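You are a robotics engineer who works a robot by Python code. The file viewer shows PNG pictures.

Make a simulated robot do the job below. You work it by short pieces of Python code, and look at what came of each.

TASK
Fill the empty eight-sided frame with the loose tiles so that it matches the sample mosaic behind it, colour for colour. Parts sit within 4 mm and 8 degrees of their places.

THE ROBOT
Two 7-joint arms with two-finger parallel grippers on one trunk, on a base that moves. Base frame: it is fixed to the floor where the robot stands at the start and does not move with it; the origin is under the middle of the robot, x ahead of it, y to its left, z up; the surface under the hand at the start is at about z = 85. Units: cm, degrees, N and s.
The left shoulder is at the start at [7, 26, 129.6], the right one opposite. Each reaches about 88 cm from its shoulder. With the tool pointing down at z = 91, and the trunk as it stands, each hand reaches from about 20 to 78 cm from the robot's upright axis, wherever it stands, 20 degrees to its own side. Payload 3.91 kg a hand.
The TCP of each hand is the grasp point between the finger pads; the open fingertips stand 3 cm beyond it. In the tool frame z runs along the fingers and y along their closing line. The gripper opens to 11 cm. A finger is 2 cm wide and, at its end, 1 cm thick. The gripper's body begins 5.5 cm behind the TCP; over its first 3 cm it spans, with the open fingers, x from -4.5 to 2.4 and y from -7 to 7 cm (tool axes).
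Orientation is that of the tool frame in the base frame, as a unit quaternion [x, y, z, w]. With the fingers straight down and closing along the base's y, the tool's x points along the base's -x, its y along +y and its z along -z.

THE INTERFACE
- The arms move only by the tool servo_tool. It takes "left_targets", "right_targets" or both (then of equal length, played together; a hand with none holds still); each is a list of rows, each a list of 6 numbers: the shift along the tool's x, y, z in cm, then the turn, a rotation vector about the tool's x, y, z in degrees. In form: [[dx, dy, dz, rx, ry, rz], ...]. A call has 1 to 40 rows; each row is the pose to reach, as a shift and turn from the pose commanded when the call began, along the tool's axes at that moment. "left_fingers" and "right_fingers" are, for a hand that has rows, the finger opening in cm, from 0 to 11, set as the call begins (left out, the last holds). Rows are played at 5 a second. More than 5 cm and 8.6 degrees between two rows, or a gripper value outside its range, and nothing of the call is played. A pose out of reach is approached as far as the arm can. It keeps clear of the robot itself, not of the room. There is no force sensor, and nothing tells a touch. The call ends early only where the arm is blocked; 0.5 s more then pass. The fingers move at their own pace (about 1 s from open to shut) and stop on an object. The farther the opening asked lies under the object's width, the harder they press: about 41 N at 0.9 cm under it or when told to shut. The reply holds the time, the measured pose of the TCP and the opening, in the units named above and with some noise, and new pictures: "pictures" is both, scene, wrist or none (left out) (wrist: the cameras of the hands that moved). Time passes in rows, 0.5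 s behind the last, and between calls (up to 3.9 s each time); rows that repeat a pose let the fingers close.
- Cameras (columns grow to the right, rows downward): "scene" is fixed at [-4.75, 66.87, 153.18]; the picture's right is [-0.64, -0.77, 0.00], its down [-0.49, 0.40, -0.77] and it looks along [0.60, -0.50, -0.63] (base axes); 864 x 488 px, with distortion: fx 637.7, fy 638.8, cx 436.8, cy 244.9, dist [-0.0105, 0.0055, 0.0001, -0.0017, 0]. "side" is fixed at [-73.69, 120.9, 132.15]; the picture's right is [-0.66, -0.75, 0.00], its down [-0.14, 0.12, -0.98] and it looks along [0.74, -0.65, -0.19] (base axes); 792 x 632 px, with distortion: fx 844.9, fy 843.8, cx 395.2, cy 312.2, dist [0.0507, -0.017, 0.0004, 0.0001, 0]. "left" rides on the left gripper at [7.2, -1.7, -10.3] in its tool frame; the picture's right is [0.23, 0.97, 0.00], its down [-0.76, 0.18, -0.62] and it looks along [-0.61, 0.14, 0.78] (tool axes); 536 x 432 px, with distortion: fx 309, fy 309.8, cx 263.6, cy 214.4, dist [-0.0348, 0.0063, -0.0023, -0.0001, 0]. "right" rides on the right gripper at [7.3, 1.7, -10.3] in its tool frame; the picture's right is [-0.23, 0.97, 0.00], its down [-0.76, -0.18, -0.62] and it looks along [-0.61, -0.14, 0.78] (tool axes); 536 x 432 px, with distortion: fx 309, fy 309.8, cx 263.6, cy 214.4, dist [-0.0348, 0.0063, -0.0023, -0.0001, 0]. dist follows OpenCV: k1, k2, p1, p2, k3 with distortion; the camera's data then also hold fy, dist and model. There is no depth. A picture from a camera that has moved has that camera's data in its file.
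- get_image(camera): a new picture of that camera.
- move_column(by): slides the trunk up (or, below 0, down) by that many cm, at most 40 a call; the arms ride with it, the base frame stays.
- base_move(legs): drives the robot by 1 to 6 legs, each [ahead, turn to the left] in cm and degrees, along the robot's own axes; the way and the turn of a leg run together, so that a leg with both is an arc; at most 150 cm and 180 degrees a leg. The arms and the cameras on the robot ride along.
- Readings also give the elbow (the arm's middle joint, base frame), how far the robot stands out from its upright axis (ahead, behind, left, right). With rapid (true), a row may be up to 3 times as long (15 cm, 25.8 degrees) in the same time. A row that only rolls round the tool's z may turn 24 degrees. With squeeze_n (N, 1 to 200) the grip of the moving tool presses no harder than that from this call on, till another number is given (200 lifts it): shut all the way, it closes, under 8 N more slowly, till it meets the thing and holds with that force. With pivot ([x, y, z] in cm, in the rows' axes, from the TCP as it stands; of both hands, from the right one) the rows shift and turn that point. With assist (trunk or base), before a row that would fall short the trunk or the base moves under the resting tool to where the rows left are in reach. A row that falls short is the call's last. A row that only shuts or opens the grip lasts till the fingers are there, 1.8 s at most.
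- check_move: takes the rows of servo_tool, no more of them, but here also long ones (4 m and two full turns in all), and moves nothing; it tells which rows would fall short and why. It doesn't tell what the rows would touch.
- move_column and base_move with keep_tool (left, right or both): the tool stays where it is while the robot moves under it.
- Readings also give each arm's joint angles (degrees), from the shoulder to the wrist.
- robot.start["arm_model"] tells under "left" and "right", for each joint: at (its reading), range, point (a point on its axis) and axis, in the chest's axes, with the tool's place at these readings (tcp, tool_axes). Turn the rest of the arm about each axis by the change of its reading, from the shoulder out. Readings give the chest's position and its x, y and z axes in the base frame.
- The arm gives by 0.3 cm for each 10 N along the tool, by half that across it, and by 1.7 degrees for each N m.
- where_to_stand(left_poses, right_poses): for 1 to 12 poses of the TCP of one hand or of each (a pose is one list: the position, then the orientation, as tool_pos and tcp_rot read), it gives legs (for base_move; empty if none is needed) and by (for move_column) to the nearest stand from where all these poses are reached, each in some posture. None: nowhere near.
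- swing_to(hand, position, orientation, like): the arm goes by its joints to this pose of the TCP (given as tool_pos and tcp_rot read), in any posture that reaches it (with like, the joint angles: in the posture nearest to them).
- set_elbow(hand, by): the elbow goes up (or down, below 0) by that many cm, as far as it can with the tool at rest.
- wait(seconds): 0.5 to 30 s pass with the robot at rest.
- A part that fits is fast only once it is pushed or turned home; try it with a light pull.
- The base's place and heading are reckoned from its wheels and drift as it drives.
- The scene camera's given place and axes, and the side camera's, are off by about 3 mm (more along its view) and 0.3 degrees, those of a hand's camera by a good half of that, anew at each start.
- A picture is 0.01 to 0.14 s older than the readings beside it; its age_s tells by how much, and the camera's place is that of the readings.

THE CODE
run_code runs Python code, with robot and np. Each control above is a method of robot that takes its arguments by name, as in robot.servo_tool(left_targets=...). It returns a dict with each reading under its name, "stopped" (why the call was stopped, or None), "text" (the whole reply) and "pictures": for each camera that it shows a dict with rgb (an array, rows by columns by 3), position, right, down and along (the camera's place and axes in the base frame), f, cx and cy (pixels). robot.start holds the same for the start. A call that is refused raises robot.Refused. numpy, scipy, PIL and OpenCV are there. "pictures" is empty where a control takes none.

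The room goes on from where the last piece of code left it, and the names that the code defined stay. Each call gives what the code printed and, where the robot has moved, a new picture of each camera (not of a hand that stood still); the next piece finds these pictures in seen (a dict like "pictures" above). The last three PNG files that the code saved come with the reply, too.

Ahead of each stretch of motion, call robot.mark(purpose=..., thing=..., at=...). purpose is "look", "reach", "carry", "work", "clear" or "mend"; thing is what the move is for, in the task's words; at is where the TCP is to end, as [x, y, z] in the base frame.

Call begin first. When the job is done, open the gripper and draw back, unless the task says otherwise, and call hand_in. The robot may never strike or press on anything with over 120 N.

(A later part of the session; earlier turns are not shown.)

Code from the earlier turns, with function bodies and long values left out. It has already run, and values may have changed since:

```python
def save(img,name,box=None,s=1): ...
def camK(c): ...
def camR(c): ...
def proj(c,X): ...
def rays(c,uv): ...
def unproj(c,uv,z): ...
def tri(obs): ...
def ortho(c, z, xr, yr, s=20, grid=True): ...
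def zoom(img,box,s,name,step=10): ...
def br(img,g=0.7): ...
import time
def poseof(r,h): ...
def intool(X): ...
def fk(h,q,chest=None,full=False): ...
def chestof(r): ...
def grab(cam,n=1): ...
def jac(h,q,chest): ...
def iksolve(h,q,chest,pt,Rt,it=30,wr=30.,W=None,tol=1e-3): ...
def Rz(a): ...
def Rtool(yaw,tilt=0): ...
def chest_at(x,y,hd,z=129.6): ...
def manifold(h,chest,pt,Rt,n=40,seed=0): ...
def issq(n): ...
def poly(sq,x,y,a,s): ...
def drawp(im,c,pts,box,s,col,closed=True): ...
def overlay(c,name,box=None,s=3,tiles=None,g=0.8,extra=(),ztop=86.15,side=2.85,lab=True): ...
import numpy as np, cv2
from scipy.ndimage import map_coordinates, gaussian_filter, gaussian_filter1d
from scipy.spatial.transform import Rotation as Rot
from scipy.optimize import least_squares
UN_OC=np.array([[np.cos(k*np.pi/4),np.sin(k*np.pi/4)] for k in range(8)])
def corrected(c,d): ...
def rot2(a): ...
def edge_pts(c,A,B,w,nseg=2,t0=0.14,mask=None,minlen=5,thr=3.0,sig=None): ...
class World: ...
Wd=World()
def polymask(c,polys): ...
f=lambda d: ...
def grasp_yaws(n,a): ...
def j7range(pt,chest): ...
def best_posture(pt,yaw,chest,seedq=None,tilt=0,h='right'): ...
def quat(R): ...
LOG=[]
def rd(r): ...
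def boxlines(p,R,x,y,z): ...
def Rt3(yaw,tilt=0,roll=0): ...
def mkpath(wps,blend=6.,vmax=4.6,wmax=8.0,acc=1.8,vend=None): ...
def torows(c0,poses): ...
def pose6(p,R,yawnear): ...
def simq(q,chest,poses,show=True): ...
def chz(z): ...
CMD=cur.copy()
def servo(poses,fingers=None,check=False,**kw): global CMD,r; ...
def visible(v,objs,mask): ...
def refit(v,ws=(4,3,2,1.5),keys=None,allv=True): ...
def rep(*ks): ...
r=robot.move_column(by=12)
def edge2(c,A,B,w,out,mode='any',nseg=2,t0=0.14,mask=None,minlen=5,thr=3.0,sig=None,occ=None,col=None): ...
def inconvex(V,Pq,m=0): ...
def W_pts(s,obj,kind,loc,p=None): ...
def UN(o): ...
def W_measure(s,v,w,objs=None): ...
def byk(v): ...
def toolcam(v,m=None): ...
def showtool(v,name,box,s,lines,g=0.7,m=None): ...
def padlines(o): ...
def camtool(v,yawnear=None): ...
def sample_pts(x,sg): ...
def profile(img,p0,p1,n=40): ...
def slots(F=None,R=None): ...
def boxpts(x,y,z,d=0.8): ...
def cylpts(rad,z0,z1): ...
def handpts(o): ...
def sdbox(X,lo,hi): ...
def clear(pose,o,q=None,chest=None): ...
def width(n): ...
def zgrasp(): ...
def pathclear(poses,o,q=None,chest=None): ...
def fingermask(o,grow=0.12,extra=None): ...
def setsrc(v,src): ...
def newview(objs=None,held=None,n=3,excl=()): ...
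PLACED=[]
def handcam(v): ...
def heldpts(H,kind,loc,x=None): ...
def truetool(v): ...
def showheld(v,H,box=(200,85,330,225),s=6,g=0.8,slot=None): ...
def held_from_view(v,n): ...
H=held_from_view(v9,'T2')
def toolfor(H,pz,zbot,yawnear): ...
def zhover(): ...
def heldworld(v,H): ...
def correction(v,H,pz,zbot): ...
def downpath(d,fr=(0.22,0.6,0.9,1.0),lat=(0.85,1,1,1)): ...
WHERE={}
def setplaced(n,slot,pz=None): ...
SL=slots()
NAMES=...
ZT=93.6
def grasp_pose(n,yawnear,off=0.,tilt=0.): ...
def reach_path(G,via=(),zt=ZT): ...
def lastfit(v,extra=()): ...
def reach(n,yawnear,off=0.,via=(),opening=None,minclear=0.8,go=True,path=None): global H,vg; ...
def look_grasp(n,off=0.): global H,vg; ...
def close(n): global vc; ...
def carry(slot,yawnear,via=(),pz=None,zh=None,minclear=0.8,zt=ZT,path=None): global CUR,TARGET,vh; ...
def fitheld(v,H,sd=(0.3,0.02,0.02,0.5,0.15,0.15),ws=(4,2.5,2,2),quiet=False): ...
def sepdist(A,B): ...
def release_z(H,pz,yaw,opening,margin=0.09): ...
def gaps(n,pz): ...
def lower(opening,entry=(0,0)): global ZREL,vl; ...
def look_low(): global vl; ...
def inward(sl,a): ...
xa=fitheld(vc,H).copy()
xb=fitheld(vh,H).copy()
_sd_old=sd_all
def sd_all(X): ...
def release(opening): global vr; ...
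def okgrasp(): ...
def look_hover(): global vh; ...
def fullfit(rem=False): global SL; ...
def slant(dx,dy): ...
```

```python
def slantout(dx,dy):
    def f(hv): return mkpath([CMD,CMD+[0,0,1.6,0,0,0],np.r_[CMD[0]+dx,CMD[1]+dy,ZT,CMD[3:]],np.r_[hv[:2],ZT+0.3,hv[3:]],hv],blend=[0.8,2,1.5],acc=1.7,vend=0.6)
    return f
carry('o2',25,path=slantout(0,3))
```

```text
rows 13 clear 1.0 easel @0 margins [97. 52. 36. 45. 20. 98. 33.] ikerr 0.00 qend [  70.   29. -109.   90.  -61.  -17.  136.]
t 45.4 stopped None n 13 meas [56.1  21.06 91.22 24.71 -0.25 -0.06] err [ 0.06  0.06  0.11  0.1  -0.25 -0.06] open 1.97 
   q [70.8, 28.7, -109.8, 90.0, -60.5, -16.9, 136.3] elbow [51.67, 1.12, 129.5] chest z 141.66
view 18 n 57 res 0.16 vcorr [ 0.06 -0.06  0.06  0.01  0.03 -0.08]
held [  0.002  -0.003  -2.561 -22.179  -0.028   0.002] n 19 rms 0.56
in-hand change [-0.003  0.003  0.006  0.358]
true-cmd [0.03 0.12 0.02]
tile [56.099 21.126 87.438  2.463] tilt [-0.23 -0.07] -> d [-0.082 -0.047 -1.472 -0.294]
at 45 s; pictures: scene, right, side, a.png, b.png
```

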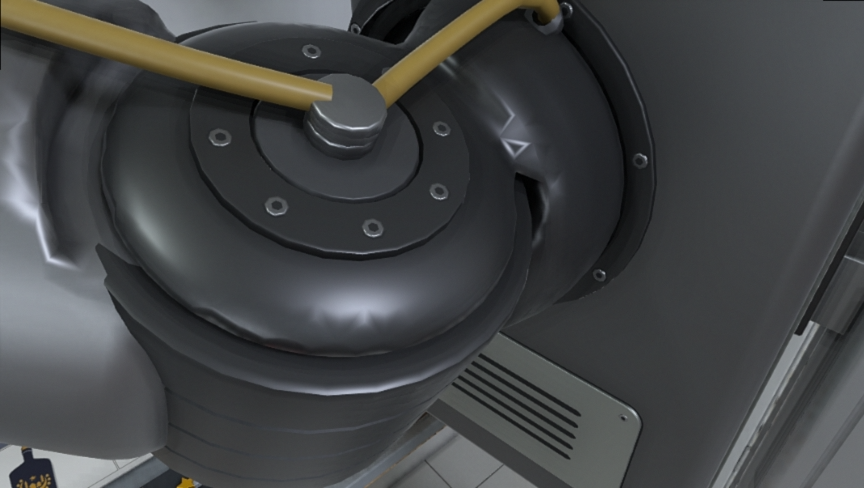

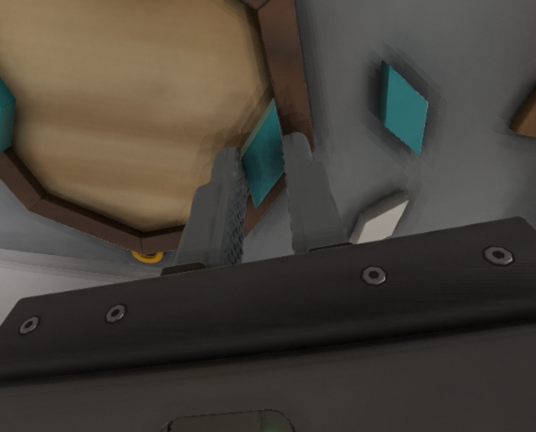

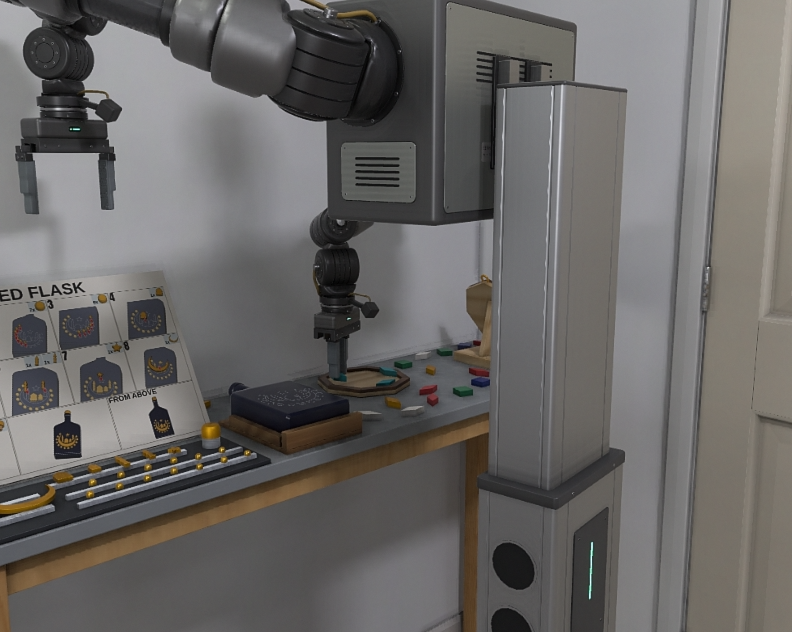

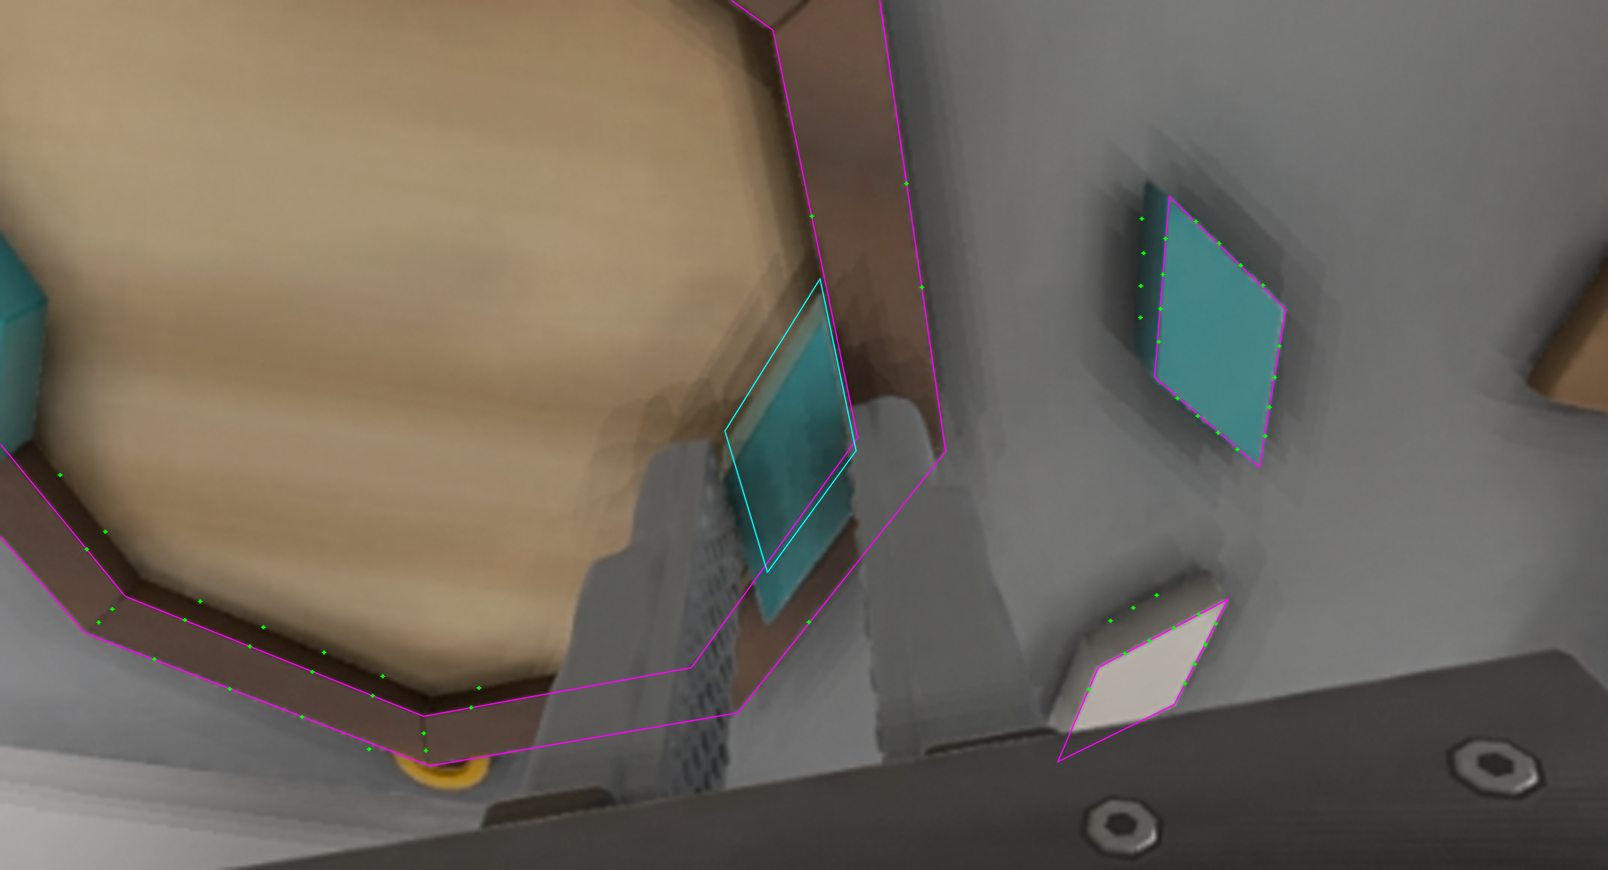

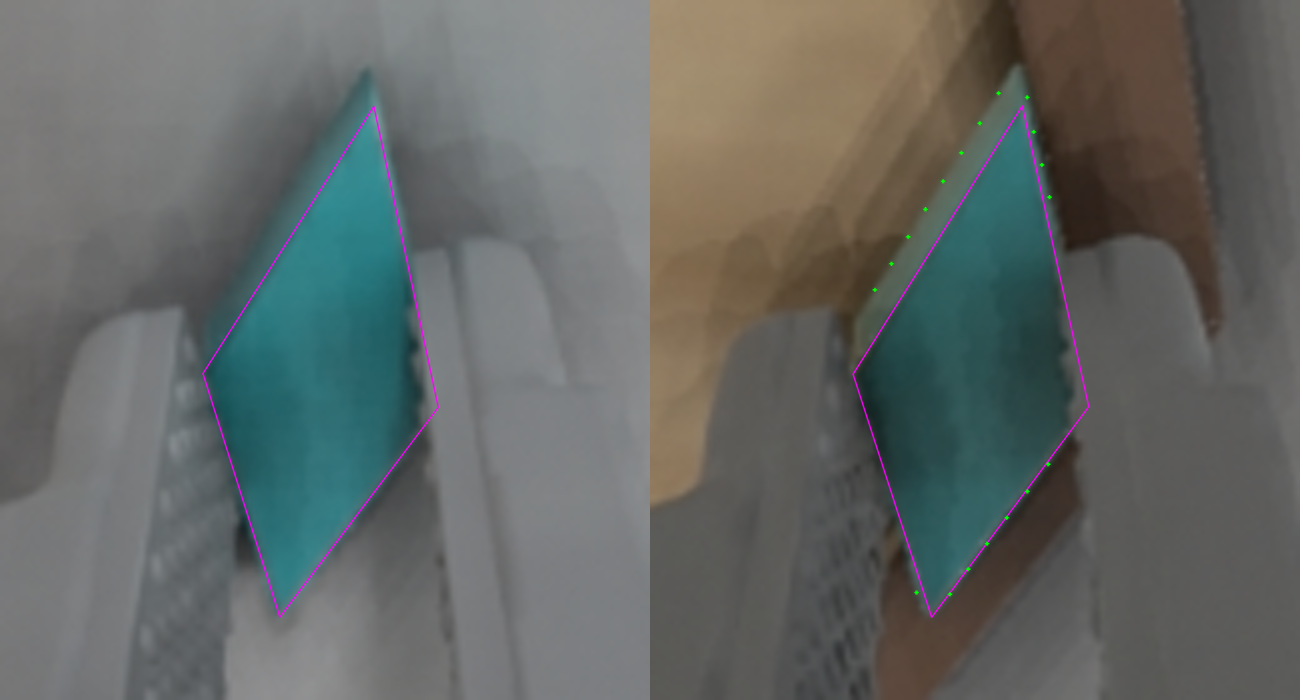

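```python
d=lower(3.2,inward('o2',0.06))
```

```text
drop 0.03
tile [56.099 21.126 87.438  2.463] tilt [-0.23 -0.07] -> d [-0.082 -0.047 -1.44  -0.294]
t 46.7 stopped None n 4 meas [55.89 20.92 89.8  24.24 -0.22  0.05] err [-0.07 -0.04  0.13 -0.08 -0.22  0.05] open 1.96 
   q [69.3, 28.2, -110.0, 88.2, -59.3, -17.6, 135.5] elbow [51.59, 1.59, 128.45] chest z 141.7
view 19 n 46 res 0.29 vcorr [ 0.1   0.    0.02  0.    0.11 -0.07]
true-cmd [-0.08  0.09  0.11]
tile [55.909 21.05  86.086  2.008] tilt [-0.25 -0.05] -> d [ 0.108  0.029 -0.088  0.161]
gaps {'wall': [0.026, 0.115]}
at 47 s; pictures: scene, right, side, a.png, b.png
```

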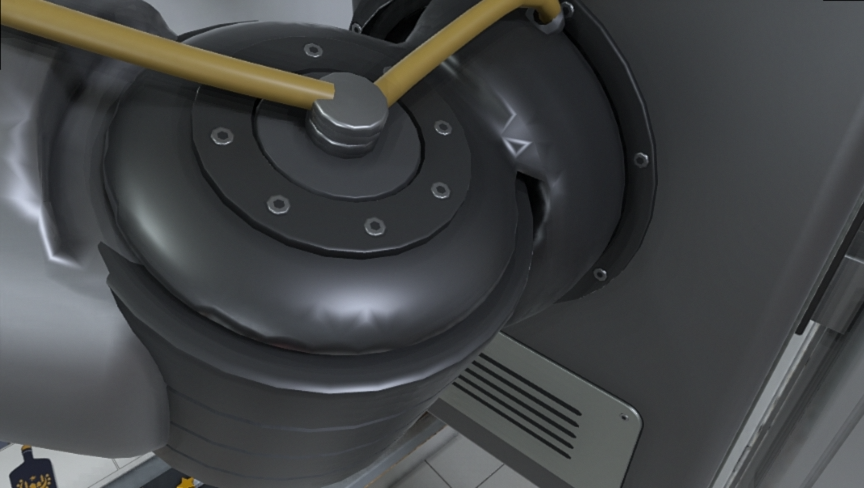

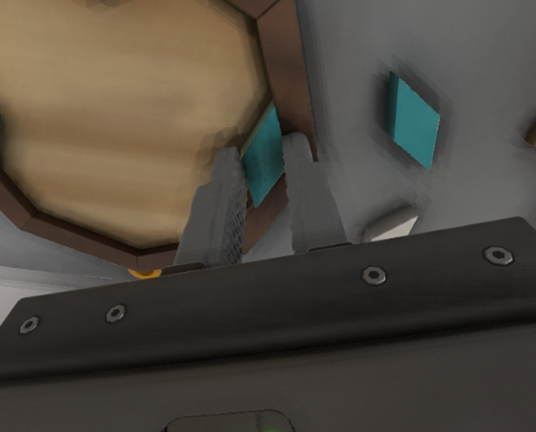

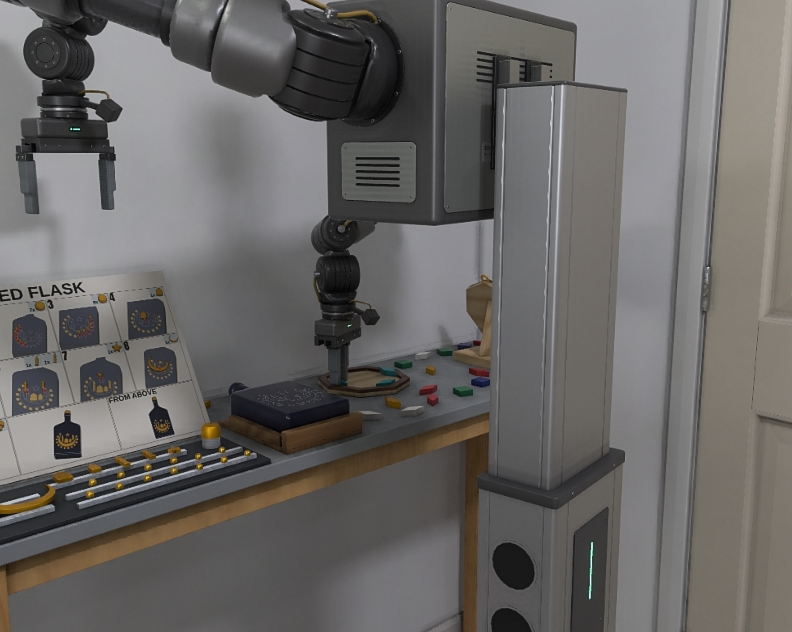

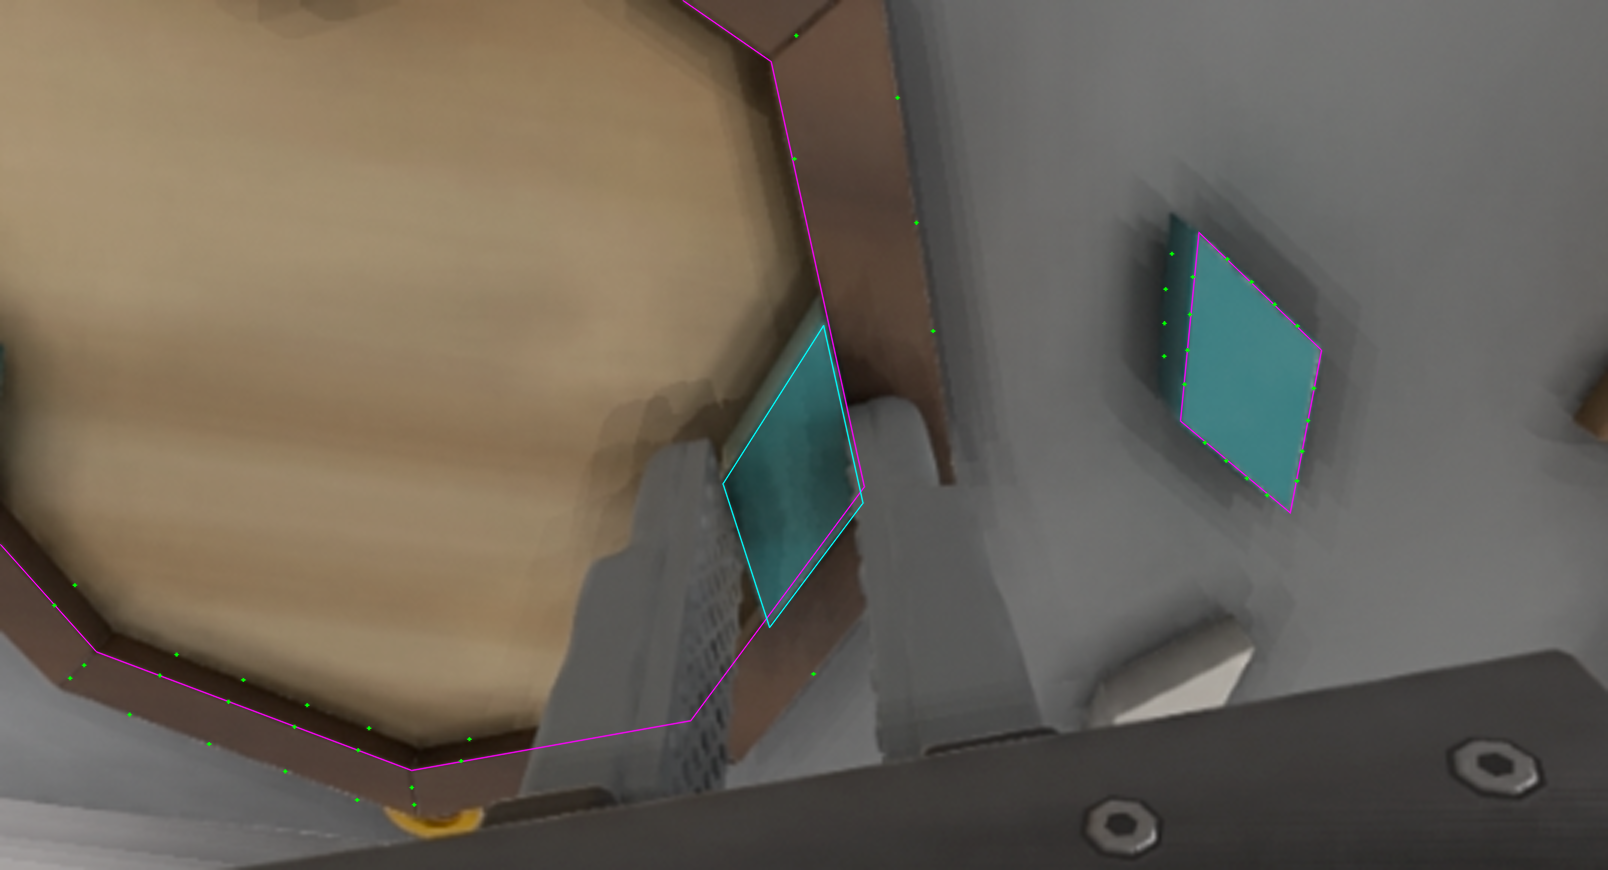

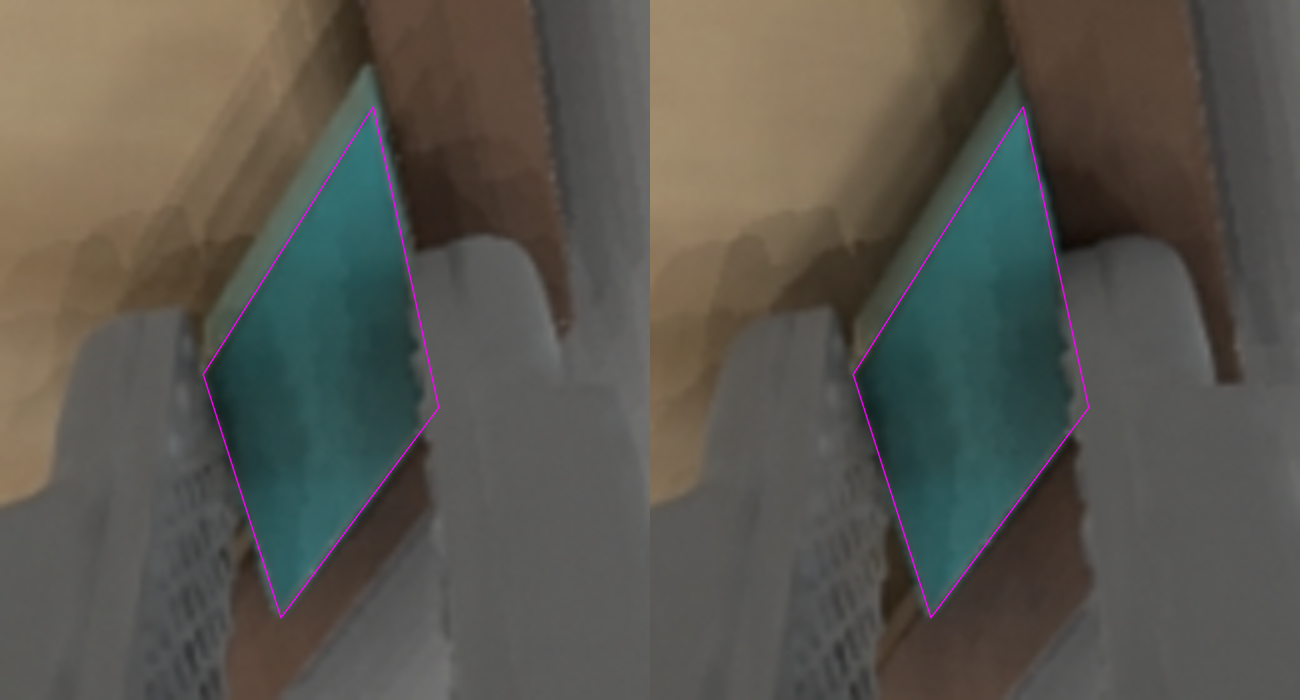

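```python
# joint paths of all servo calls, by the IK model, anchored at the readings
def jointpath(q0,chest,c0,poses,sub=2):
    Q=[];q=np.array(q0,float); q,_,_,_=iksolve('right',q,chest,c0[:3],Rt3(*c0[3:]),it=10,tol=1e-4); Q.append(q); prev=c0
    for p in poses:
        for k in range(1,sub+1):
            pp=prev+(p-prev)*k/sub; q,_,_,_=iksolve('right',q,chest,pp[:3],Rt3(*pp[3:]),it=12,tol=1e-4); Q.append(q)
        prev=p
    return np.array(Q)
def calls():
    out=[]
    for i,d in enumerate(LOG):
        if 'cmd' not in d or i==0 or 'cmd' not in LOG[i-1]: continue
        if 'dq' not in d:
            pv=LOG[i-1]; Q=jointpath(pv['right_joint angles'],chestof(pv),pv['cmd'],d['poses']); d['dq']=np.diff(Q,axis=0)
            d['J']=jac('right',Q[-1],chestof(pv))[2]
            p_,R_=poseof(d,'right'); d['err']=np.r_[p_-d['cmd'][:3],np.degrees(Rot.from_matrix(R_@Rt3(*d['cmd'][3:]).T).as_rotvec())]
        out.append(d)
    return out
CL=calls()
def play(e,dq,dl):
    for s_ in dq: e=np.clip(e-s_,-dl,dl)
    return e
def toolerr(J,e): x=J@np.radians(e); return np.r_[x[:3],np.degrees(x[3:])]
def hres(x):
    e=np.zeros(7); R_=[]
    for d in CL:
        e=play(e,d['dq'],np.abs(x[:7])); R_.append((toolerr(d['J'],e)+x[7:13]-d['err']))
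    return np.array(R_)
wts=np.array([.03]*3+[.08]*3)
o=least_squares(lambda x:np.r_[(hres(x)/wts).ravel(),(x[:7]-0.08)/0.2],np.r_[np.full(7,0.08),np.zeros(6)],loss='soft_l1')
print(np.array2string(o.x,precision=3)); Rr=hres(o.x); print('rms',Rr.std(0),'raw',np.array([d['err'] for d in CL]).std(0))
for d,q in zip(CL,Rr): print(len(d['poses']),d['err'],-q)
```

```text
[ 0.084  0.057 -0.     0.147  0.032  0.086  0.063 -0.039  0.044 -0.036 -0.001 -0.118  0.112]
rms [0.06 0.06 0.06 0.08 0.1  0.1 ] raw [0.07 0.07 0.07 0.09 0.09 0.09]
11 [-0.09  0.22 -0.02  0.24 -0.21  0.19] [-0.01  0.11 -0.05  0.11 -0.16  0.1 ]
4 [-0.11  0.07  0.03  0.13 -0.22  0.17] [-0.07 -0.01  0.    0.09 -0.06  0.08]
1 [-0.09  0.05  0.02  0.01 -0.11  0.17] [-0.05 -0.03 -0.01 -0.03  0.05  0.08]
14 [-0.15  0.13  0.16  0.09  0.07  0.05] [-0.07  0.08  0.12  0.04  0.1  -0.06]
4 [-0.14  0.03  0.13  0.    0.    0.16] [-0.06 -0.03  0.09 -0.06  0.03  0.05]
6 [ 0.07  0.03 -0.09  0.    0.    0.16] [ 0.07 -0.01  0.01  0.05  0.2   0.05]
12 [ 0.03  0.16 -0.05 -0.08 -0.14  0.06] [ 0.06  0.07 -0.07 -0.11  0.04 -0.01]
1 [-0.08  0.18 -0.05 -0.08 -0.14  0.06] [-0.05  0.09 -0.07 -0.11  0.04 -0.02]
13 [-0.01  0.06  0.01  0.05 -0.22  0.04] [ 0.03 -0.   -0.02  0.02 -0.07 -0.07]
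4 [-0.01  0.08  0.07  0.05 -0.22  0.17] [ 0.04  0.01  0.03 -0.02 -0.13  0.05]
1 [ 0.03  0.08  0.04 -0.09 -0.14  0.06] [ 0.08  0.01  0.   -0.16 -0.04 -0.06]
10 [-0.03 -0.   -0.    0.   -0.11  0.31] [-0.   -0.07 -0.03  0.    0.06  0.21]
1 [-0.03 -0.01 -0.    0.   -0.11 -0.03] [-0.   -0.08 -0.03  0.01  0.06 -0.14]
13 [ 0.06  0.06  0.11  0.16 -0.2   0.1 ] [ 0.12  0.01  0.07  0.11 -0.14 -0.03]
4 [-0.07 -0.04  0.13  0.05 -0.22 -0.08] [-0.01 -0.09  0.09 -0.01 -0.17 -0.2 ]
at 47 s; pictures: none, as the robot has not moved
```

```python
def trim(d,g=1.1):
    dd=np.r_[d[0]*g,d[1]*g,d[2],d[3],0,0]; servo([CMD+dd]); return look_low()
d=trim(np.r_[d[:2],-0.06,0,0,0])
```

```text
Traceback (most recent call last):
  File "code51", line 4, in <module>
    d=trim(np.r_[d[:2],-0.06,0,0,0])
                 ~^^^^
KeyError: slice(None, 2, None)
at 47 s; pictures: none, as the robot has not moved
```

```python
d=correction(vl,H,TARGET,ZREL)
d=trim(np.r_[d[:2],-0.06,0,0,0])
```

```text
tile [55.909 21.05  86.086  2.008] tilt [-0.25 -0.05] -> d [ 0.108  0.029 -0.088  0.161]
t 47.1 stopped None n 1 meas [55.92 20.93 89.78 24.24 -0.11  0.02] err [-0.16 -0.06  0.17 -0.08 -0.11  0.02] open 1.96 
   q [69.2, 28.1, -110.0, 87.9, -59.2, -17.4, 135.3] elbow [51.59, 1.59, 128.45] chest z 141.7
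view 20 n 46 res 0.28 vcorr [ 0.1   0.01  0.01  0.02  0.13 -0.03]
true-cmd [-0.17  0.06  0.16]
tile [55.923 21.057 86.075  1.983] tilt [-0.12 -0.06] -> d [ 0.094  0.023 -0.076  0.186]
gaps {'wall': [0.025, 0.104]}
at 47 s; pictures: scene, side, a.png, b.png
```

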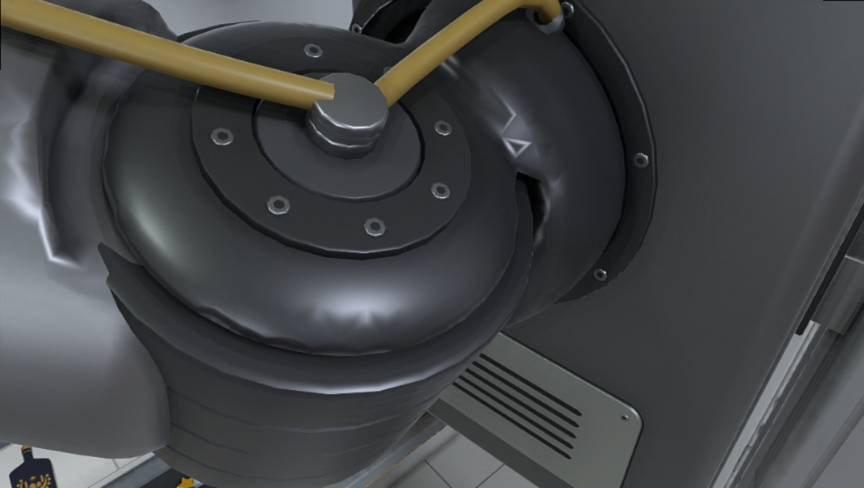

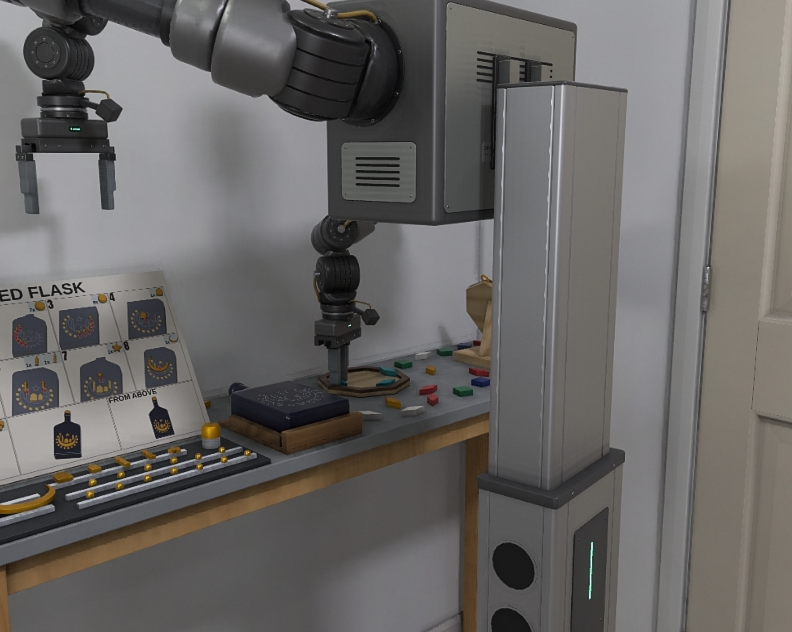

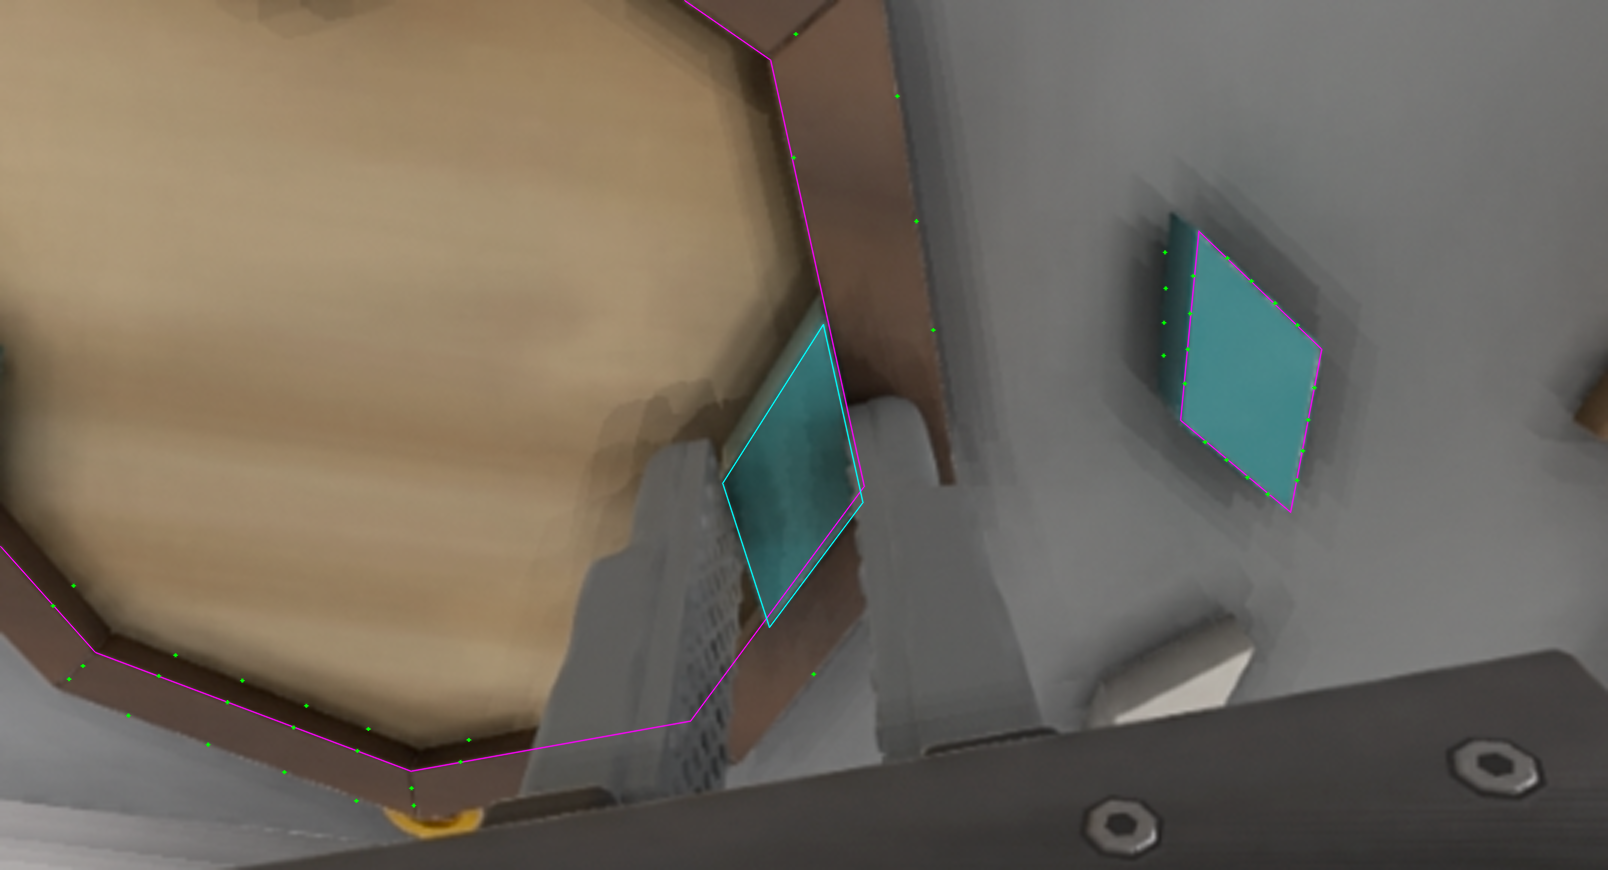

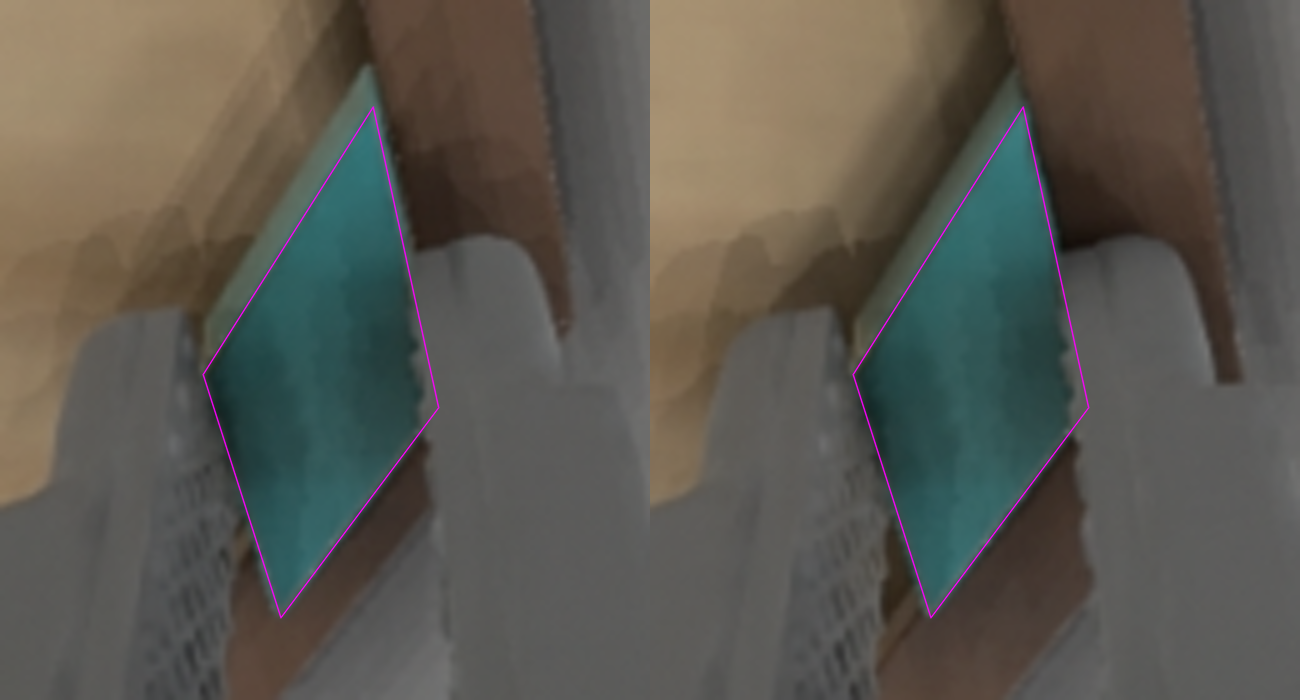

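```python
release(3.2)
def shiftpx(va,vb,box):
    a=cv2.cvtColor(va['rgb'],cv2.COLOR_RGB2LAB).astype(np.float32)[box[1]:box[3],box[0]:box[2],1]; b=cv2.cvtColor(vb['rgb'],cv2.COLOR_RGB2LAB).astype(np.float32)[box[1]:box[3],box[0]:box[2],1]
    M=np.eye(2,3,dtype=np.float32)
    try: cc,M=cv2.findTransformECC(a,b,M,cv2.MOTION_TRANSLATION,(3,100,1e-5),None,1)
    except Exception as e: return None
    return M[:,2],round(cc,3)
print('tile',shiftpx(vl,vr,(248,90,281,215)),'T1',shiftpx(vl,vr,(375,60,450,180)))
save(np.concatenate([showheld(vl,dict(H,M=[]),s=5),showheld(vr,dict(H,M=[]),s=5)],1),'b.png')
```

```text
t 47.7 stopped None n 1 meas [56.02 21.19 89.75 24.37 -0.11  0.02] err [-0.06  0.2   0.14  0.06 -0.11  0.02] open 3.14 
   q [69.2, 28.0, -110.0, 87.8, -59.3, -17.3, 135.2] elbow [51.68, 1.34, 128.4] chest z 141.7
view 21 n 58 res 0.29 vcorr [-0.02 -0.04 -0.03  0.09 -0.02 -0.07]
placed T3f o2 moved at release [ 0.122 -0.047  2.926] off slot [ 0.027 -0.069  2.74 ] {'wall': [-0.009, 0.107]}
tile (array([-1.25, -0.58], dtype=float32), 0.818) T1 (array([-0.69, -0.87], dtype=float32), 0.997)
at 48 s; pictures: scene, right, side, c.png, b.png
```

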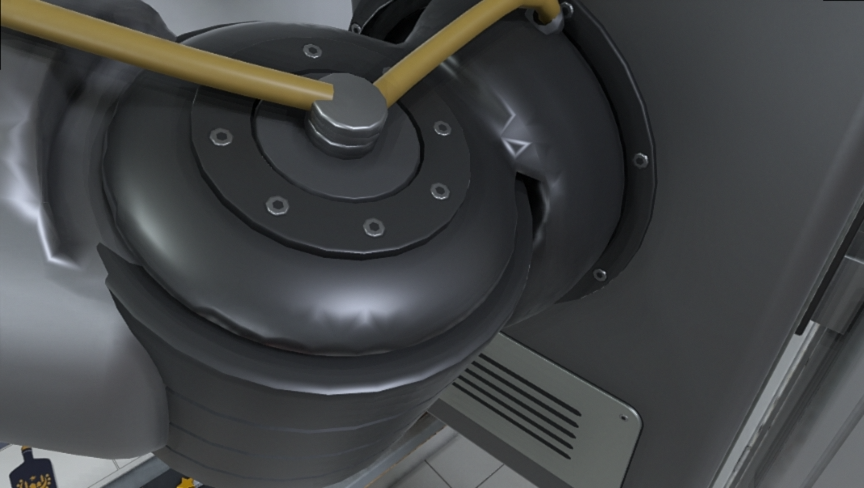

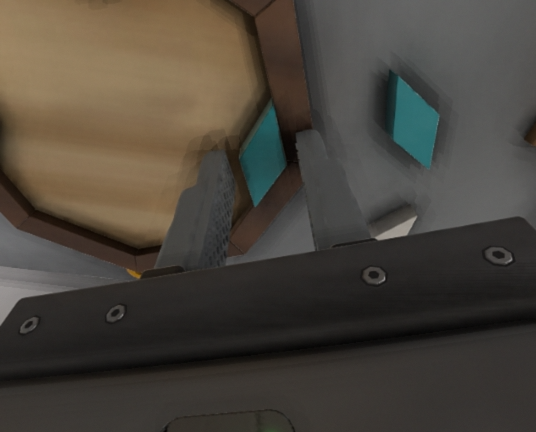

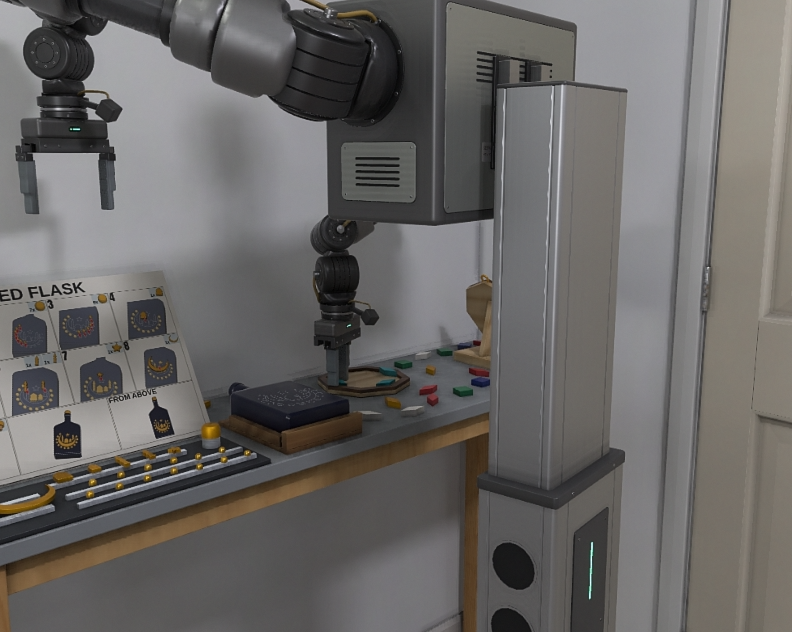

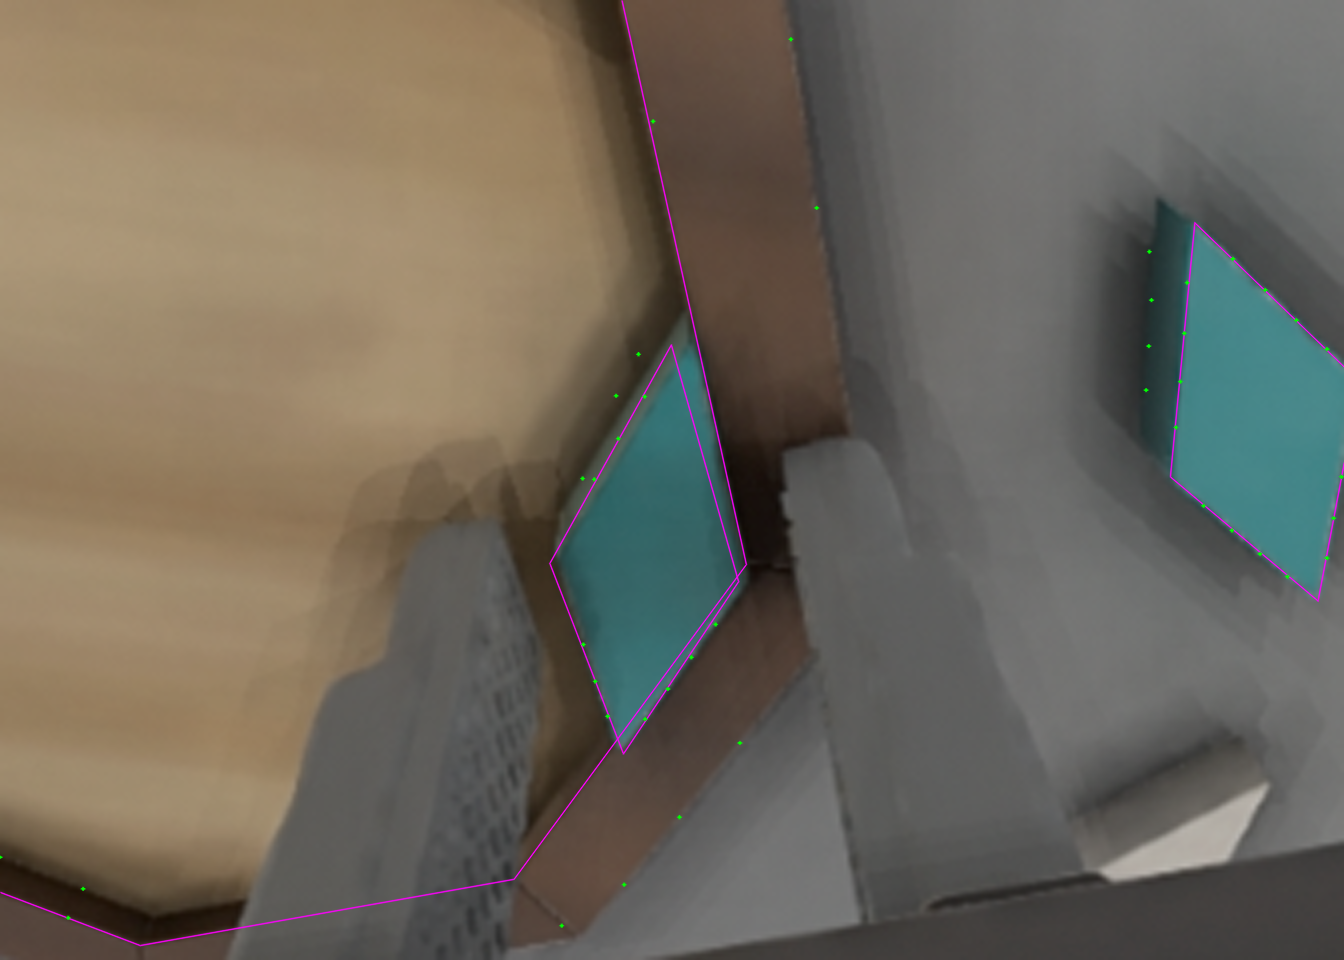

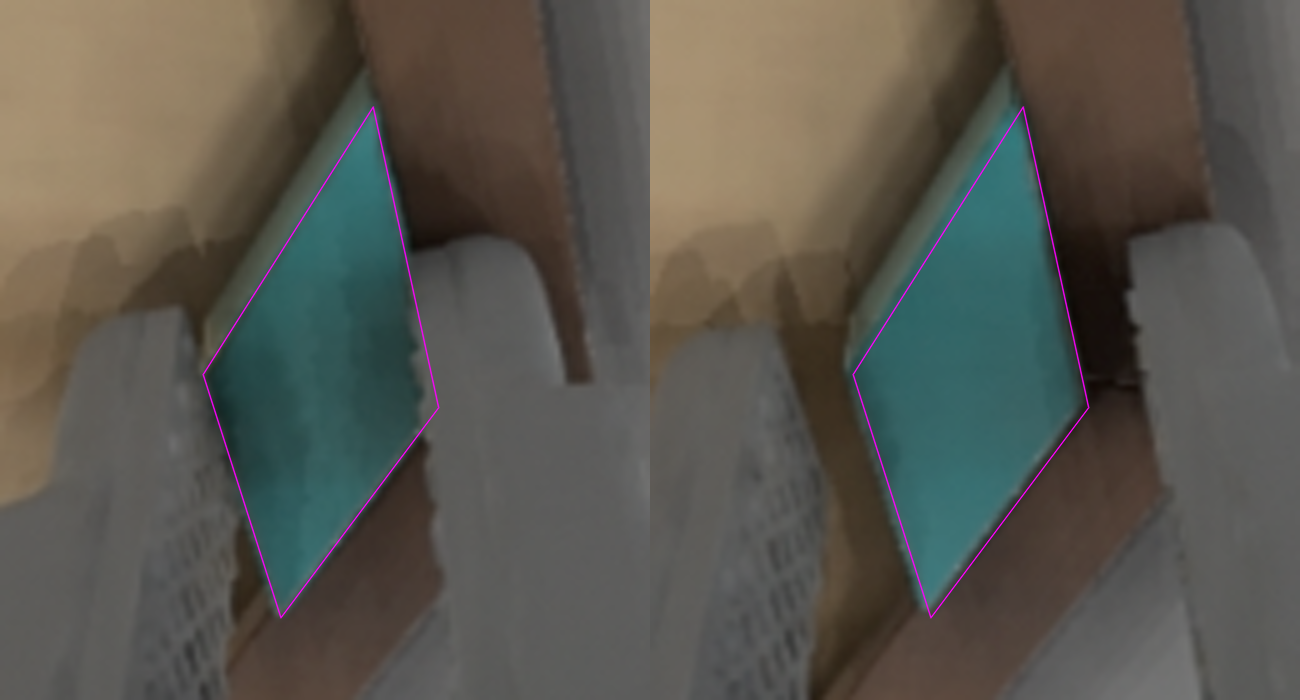

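```python
import inspect
HUE={'T':(55,135,140),'R':(170,55,60),'Y':(220,165,30),'B':(55,62,125),'G':(55,120,80)}
def hueu(n):
    if n=='W': return np.array([0,0,1.])
    u=np.array(HUE[n],float); u-=u.mean(); return u/np.linalg.norm(u)
def edge2(c,A,B,w,out,mode='any',nseg=2,t0=0.14,mask=None,minlen=5,thr=3.0,sig=None,occ=None):
    if 'f32' not in c: c['f32']=c['rgb'].astype(np.float32)
    img=c['f32']; H,W=img.shape[:2]; res=[]
    ab=proj(c,np.array([A,B,(A+B)/2+0.05*out,(A+B)/2])); L=np.linalg.norm(ab[1]-ab[0])
    if ab.min()<-500 or L<minlen: return res
    nseg=int(np.clip(L//7,1,nseg))
    bs=np.linspace(t0,1-t0,nseg+1); off=np.arange(-w-2,w+2.01,0.25)
    for k in range(nseg):
        n=max(3,int(L*(bs[k+1]-bs[k]))); ts=np.linspace(bs[k],bs[k+1],n); X=A+ts[:,None]*(B-A); uv=proj(c,X)
        d=uv[-1]-uv[0]; d/=np.linalg.norm(d); nn=np.array([d[1],-d[0]])
        if nn@(ab[2]-ab[3])<0: nn=-nn
        g=uv[:,None,:]+off[None,:,None]*nn
        if g[...,0].min()<1 or g[...,1].min()<1 or g[...,0].max()>W-2 or g[...,1].max()>H-2: continue
        if mask is not None and mask[np.round(g[...,1]).astype(int),np.round(g[...,0]).astype(int)].mean()>0.02: continue
        if occ is not None and occ(X[[0,n//2,-1]]): continue
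        pr=cv2.remap(img,g[...,0].astype(np.float32),g[...,1].astype(np.float32),cv2.INTER_CUBIC).mean(0)
        D=lambda a,o=1,s_=2.0: gaussian_filter1d(a,s_,axis=0,order=o,mode='nearest')*4**o
        lum=pr@np.array([.3,.59,.11]); th=thr
        if mode=='any': m=np.linalg.norm(D(pr),axis=1)
        elif mode=='lum+': m=D(lum)
        elif mode=='lum-': m=-D(lum)
        elif mode=='ridge': m=D(lum-lum.mean(),2,3.0); th=1.5
        elif mode=='rg+': m=D(100*(pr[:,0]-pr[:,1])/(lum+5),1,3.); th=0.6
        elif mode=='rb-': m=-D(pr[:,0]-pr[:,2],1,3.); th=1.5
        elif mode[:3]=='hue': m=-D(pr@hueu(mode[3]),1,3.0); th=2.0
        ok=np.abs(off)<=w
        pk=[i for i in range(1,len(m)-1) if ok[i] and m[i]>=m[i-1] and m[i]>m[i+1] and m[i]>th]
        if not pk: continue
        s_=sig or w*0.8
        i=max(pk,key=lambda i:m[i]*np.exp(-0.5*(off[i]/s_)**2))
        dd=0.5*(m[i-1]-m[i+1])/(m[i-1]-2*m[i]+m[i+1]); tm=(bs[k]+bs[k+1])/2
        res.append((tm,proj(c,A+tm*(B-A))+(off[i]+dd*0.25)*nn,nn,m[i]))
    return res
def W_measure(s,v,w,objs=None):
    if 'f32' not in v: v['f32']=v['rgb'].astype(np.float32)
    c=s.cam(v); res=[]; C=c['position']
    prs={o:s.pts(o,'t',UN(o)) for o in v.get('present',[o for o in v['objs'] if 'f' in o])}
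    def mkocc(me,m):
        def occ(X):
            for o,Pt in prs.items():
                if o==me: continue
                zt=Pt[0,2]
                if X[0,2]>zt-0.05: continue
                for f in(0,0.33,0.66,1):
                    Q=X+(C-X)*((zt-X[:,2:3])*f/(C[2]-X[:,2:3]))
                    if inconvex(Pt[:,:2],Q[:,:2],m).any(): return True
            return False
        return occ
    def wid(Pa,Pb,i,j):
        ua=proj(c,np.array([Pa[i],Pa[j],(Pb[i]+Pb[j])/2])); d=ua[1]-ua[0]; d=d/(np.linalg.norm(d)+1e-9); q=ua[2]-ua[0]; return abs(d[0]*q[1]-d[1]*q[0])
    for o in (objs or v['objs']):
        if o.startswith('F'):
            U=UN_OC; Pi={k:s.pts(o,k,U) for k in('it','ib','ot','ob')}; oc=mkocc(None,0.3) if prs else None; oc2=mkocc(None,0.12) if prs else None
            for i in range(8):
                j=(i+1)%8; e=Pi['it'][j]-Pi['it'][i]; nrm=np.array([e[1],-e[0],0]);nrm/=np.linalg.norm(nrm); ks=[]
                wi=wid(Pi['it'],Pi['ib'],i,j); wo=wid(Pi['ot'],Pi['ob'],i,j)
                if nrm@(C-Pi['it'][i])>0: ks.append(('it','rg+',max(w,2)))
                elif wi>2.2: ks+=[('it','lum+',max(w,2.5))]+([('ib','lum-',min(w,1.5))] if s.useib else [])
                if nrm@(C-Pi['ot'][i])<0: ks.append(('ot','rb-',max(w,2)))
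                elif wo>7: ks+=[('ot','lum-',min(w,1.5))]
                for k,md,ww in ks:
                    for t,uv,nn,m in edge2(c,Pi[k][i],Pi[k][j],ww,nrm,md,7,0.05,v['mask'],occ=oc):
                        res.append((o,k,U[i]+t*(U[j]-U[i]),uv,nn,m))
                r0,r1=s.p['fr']; A,B=s.pts(o,'mi',np.array([U[i]*r0,U[i]*r1])); e=B-A
                for t,uv,nn,m in edge2(c,A,B,max(w,2),np.array([e[1],-e[0],0]),'ridge',3,0.15,v['mask'],minlen=9,occ=oc2):
                    res.append((o,'mi',U[i]*(r0+t*(r1-r0)),uv,nn,m))
        else:
            U=UN(o); Pt=s.pts(o,'t',U);Pb=s.pts(o,'b',U)
            for i in range(4):
                j=(i+1)%4; e=Pt[j]-Pt[i]; nrm=np.array([e[1],-e[0],0]); nrm/=np.linalg.norm(nrm)
                front=nrm@(C-Pt[i])>0; wd=wid(Pt,Pb,i,j)
                if 'f' in o: ks=[('t',max(w,2),'hue'+o[0])]
                elif not front: ks=[('t',w,'any')]
                else: ks=[('t',min(w,wd*.45),'any'),('b',min(w,wd*.45),'any')] if wd>3.2 else ([('b',w,'any')] if (wd<1.2 or w>2) else [])
                for k,ww,md in ks:
                    Pp=Pt if k=='t' else Pb
                    for t,uv,nn,m in edge2(c,Pp[i],Pp[j],ww,nrm,md,4,0.12,v['mask']):
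                        res.append((o,k,U[i]+t*(U[j]-U[i]),uv,nn,m))
    G={}
    for o,k,loc,uv,nn,m in res: G.setdefault((o,k),[]).append(np.r_[loc,uv,nn,m])
    s.meas[v['id']]={k:np.array(a) for k,a in G.items()}
    return len(res)
World.measure=W_measure; World.useib=False
Wd.p['T3f']=Wd.prior['T3f'][0].copy()
t0=time.time()
for w in(2.5,1.5):
    for u in Wd.views: Wd.measure(u,w if u is vr else 1.5)
    Wd.solve(list(Wd.p),it=2)
fullfit(); print(time.time()-t0)
for v in Wd.views[12:]:
    c=Wd.cam(v)
    print(v['id'],{o:np.round(((a[:,2:4]-proj(c,Wd.pts(o,k,a[:,:2])))*a[:,4:6]).sum(1),1).tolist() for (o,k),a in Wd.meas[v['id']].items() if 'f' in o})
Wd.show(vr,'c.png',(100,20,436,260),4)
```

```text
F [56.252 14.326  2.176] [0.028 0.027 0.067]
fr [7.903 9.455] [0.009 0.01 ]
fz [86.643 86.031] [0.107 0.11 ]
zt [85.146] [0.107]
h [1.128] [0.004]
s [2.874 2.877] [0.005 0.004]
m_right [ 0.007  0.207  0.454 -0.082 -0.041  0.155] [0.026 0.07  0.084 0.041 0.047 0.055]
   o4 T2f [0.028 0.053 0.174] {'wall': [0.053, 0.098]}
   o6 T4f [-0.047 -0.007 -0.089] {'wall': [0.028, 0.061]}
   o2 T3f [-0.017 -0.002  0.085] {'wall': [0.046, 0.056]}
12.403919458389282
12 {'T2f': [0.2, 0.1, 0.2, 0.1, -0.1, -0.0, -0.0, 0.1, 0.2, -0.0, 0.2, 0.0, -0.2, 0.0, 0.1, 0.3]}
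13 {}
14 {'T2f': [-0.0, 0.1, -0.1, 0.0, 0.1, 0.1, 0.2, -0.0]}
15 {'T2f': [0.1, -0.1, 0.0, -0.2, -0.1, -0.1, 0.0]}
16 {'T2f': [0.0, 0.0, 0.1, -0.2, -0.0, -0.0, 0.0], 'T4f': [-0.0, -0.1, 0.0, -0.0, -0.4, -0.3, 0.1, 0.3, 0.2, -0.0, -0.1, -0.2, -0.1, -0.1, -0.0, -0.1]}
17 {}
18 {}
19 {}
20 {}
21 {'T3f': [0.2, 0.1, -0.1, -0.2, -0.1, -0.2, 0.0, 0.1, -0.1, -0.0, 0.1, 0.1, -0.2, -0.3, -0.0, 0.3]}
at 48 s; pictures: c.png
```

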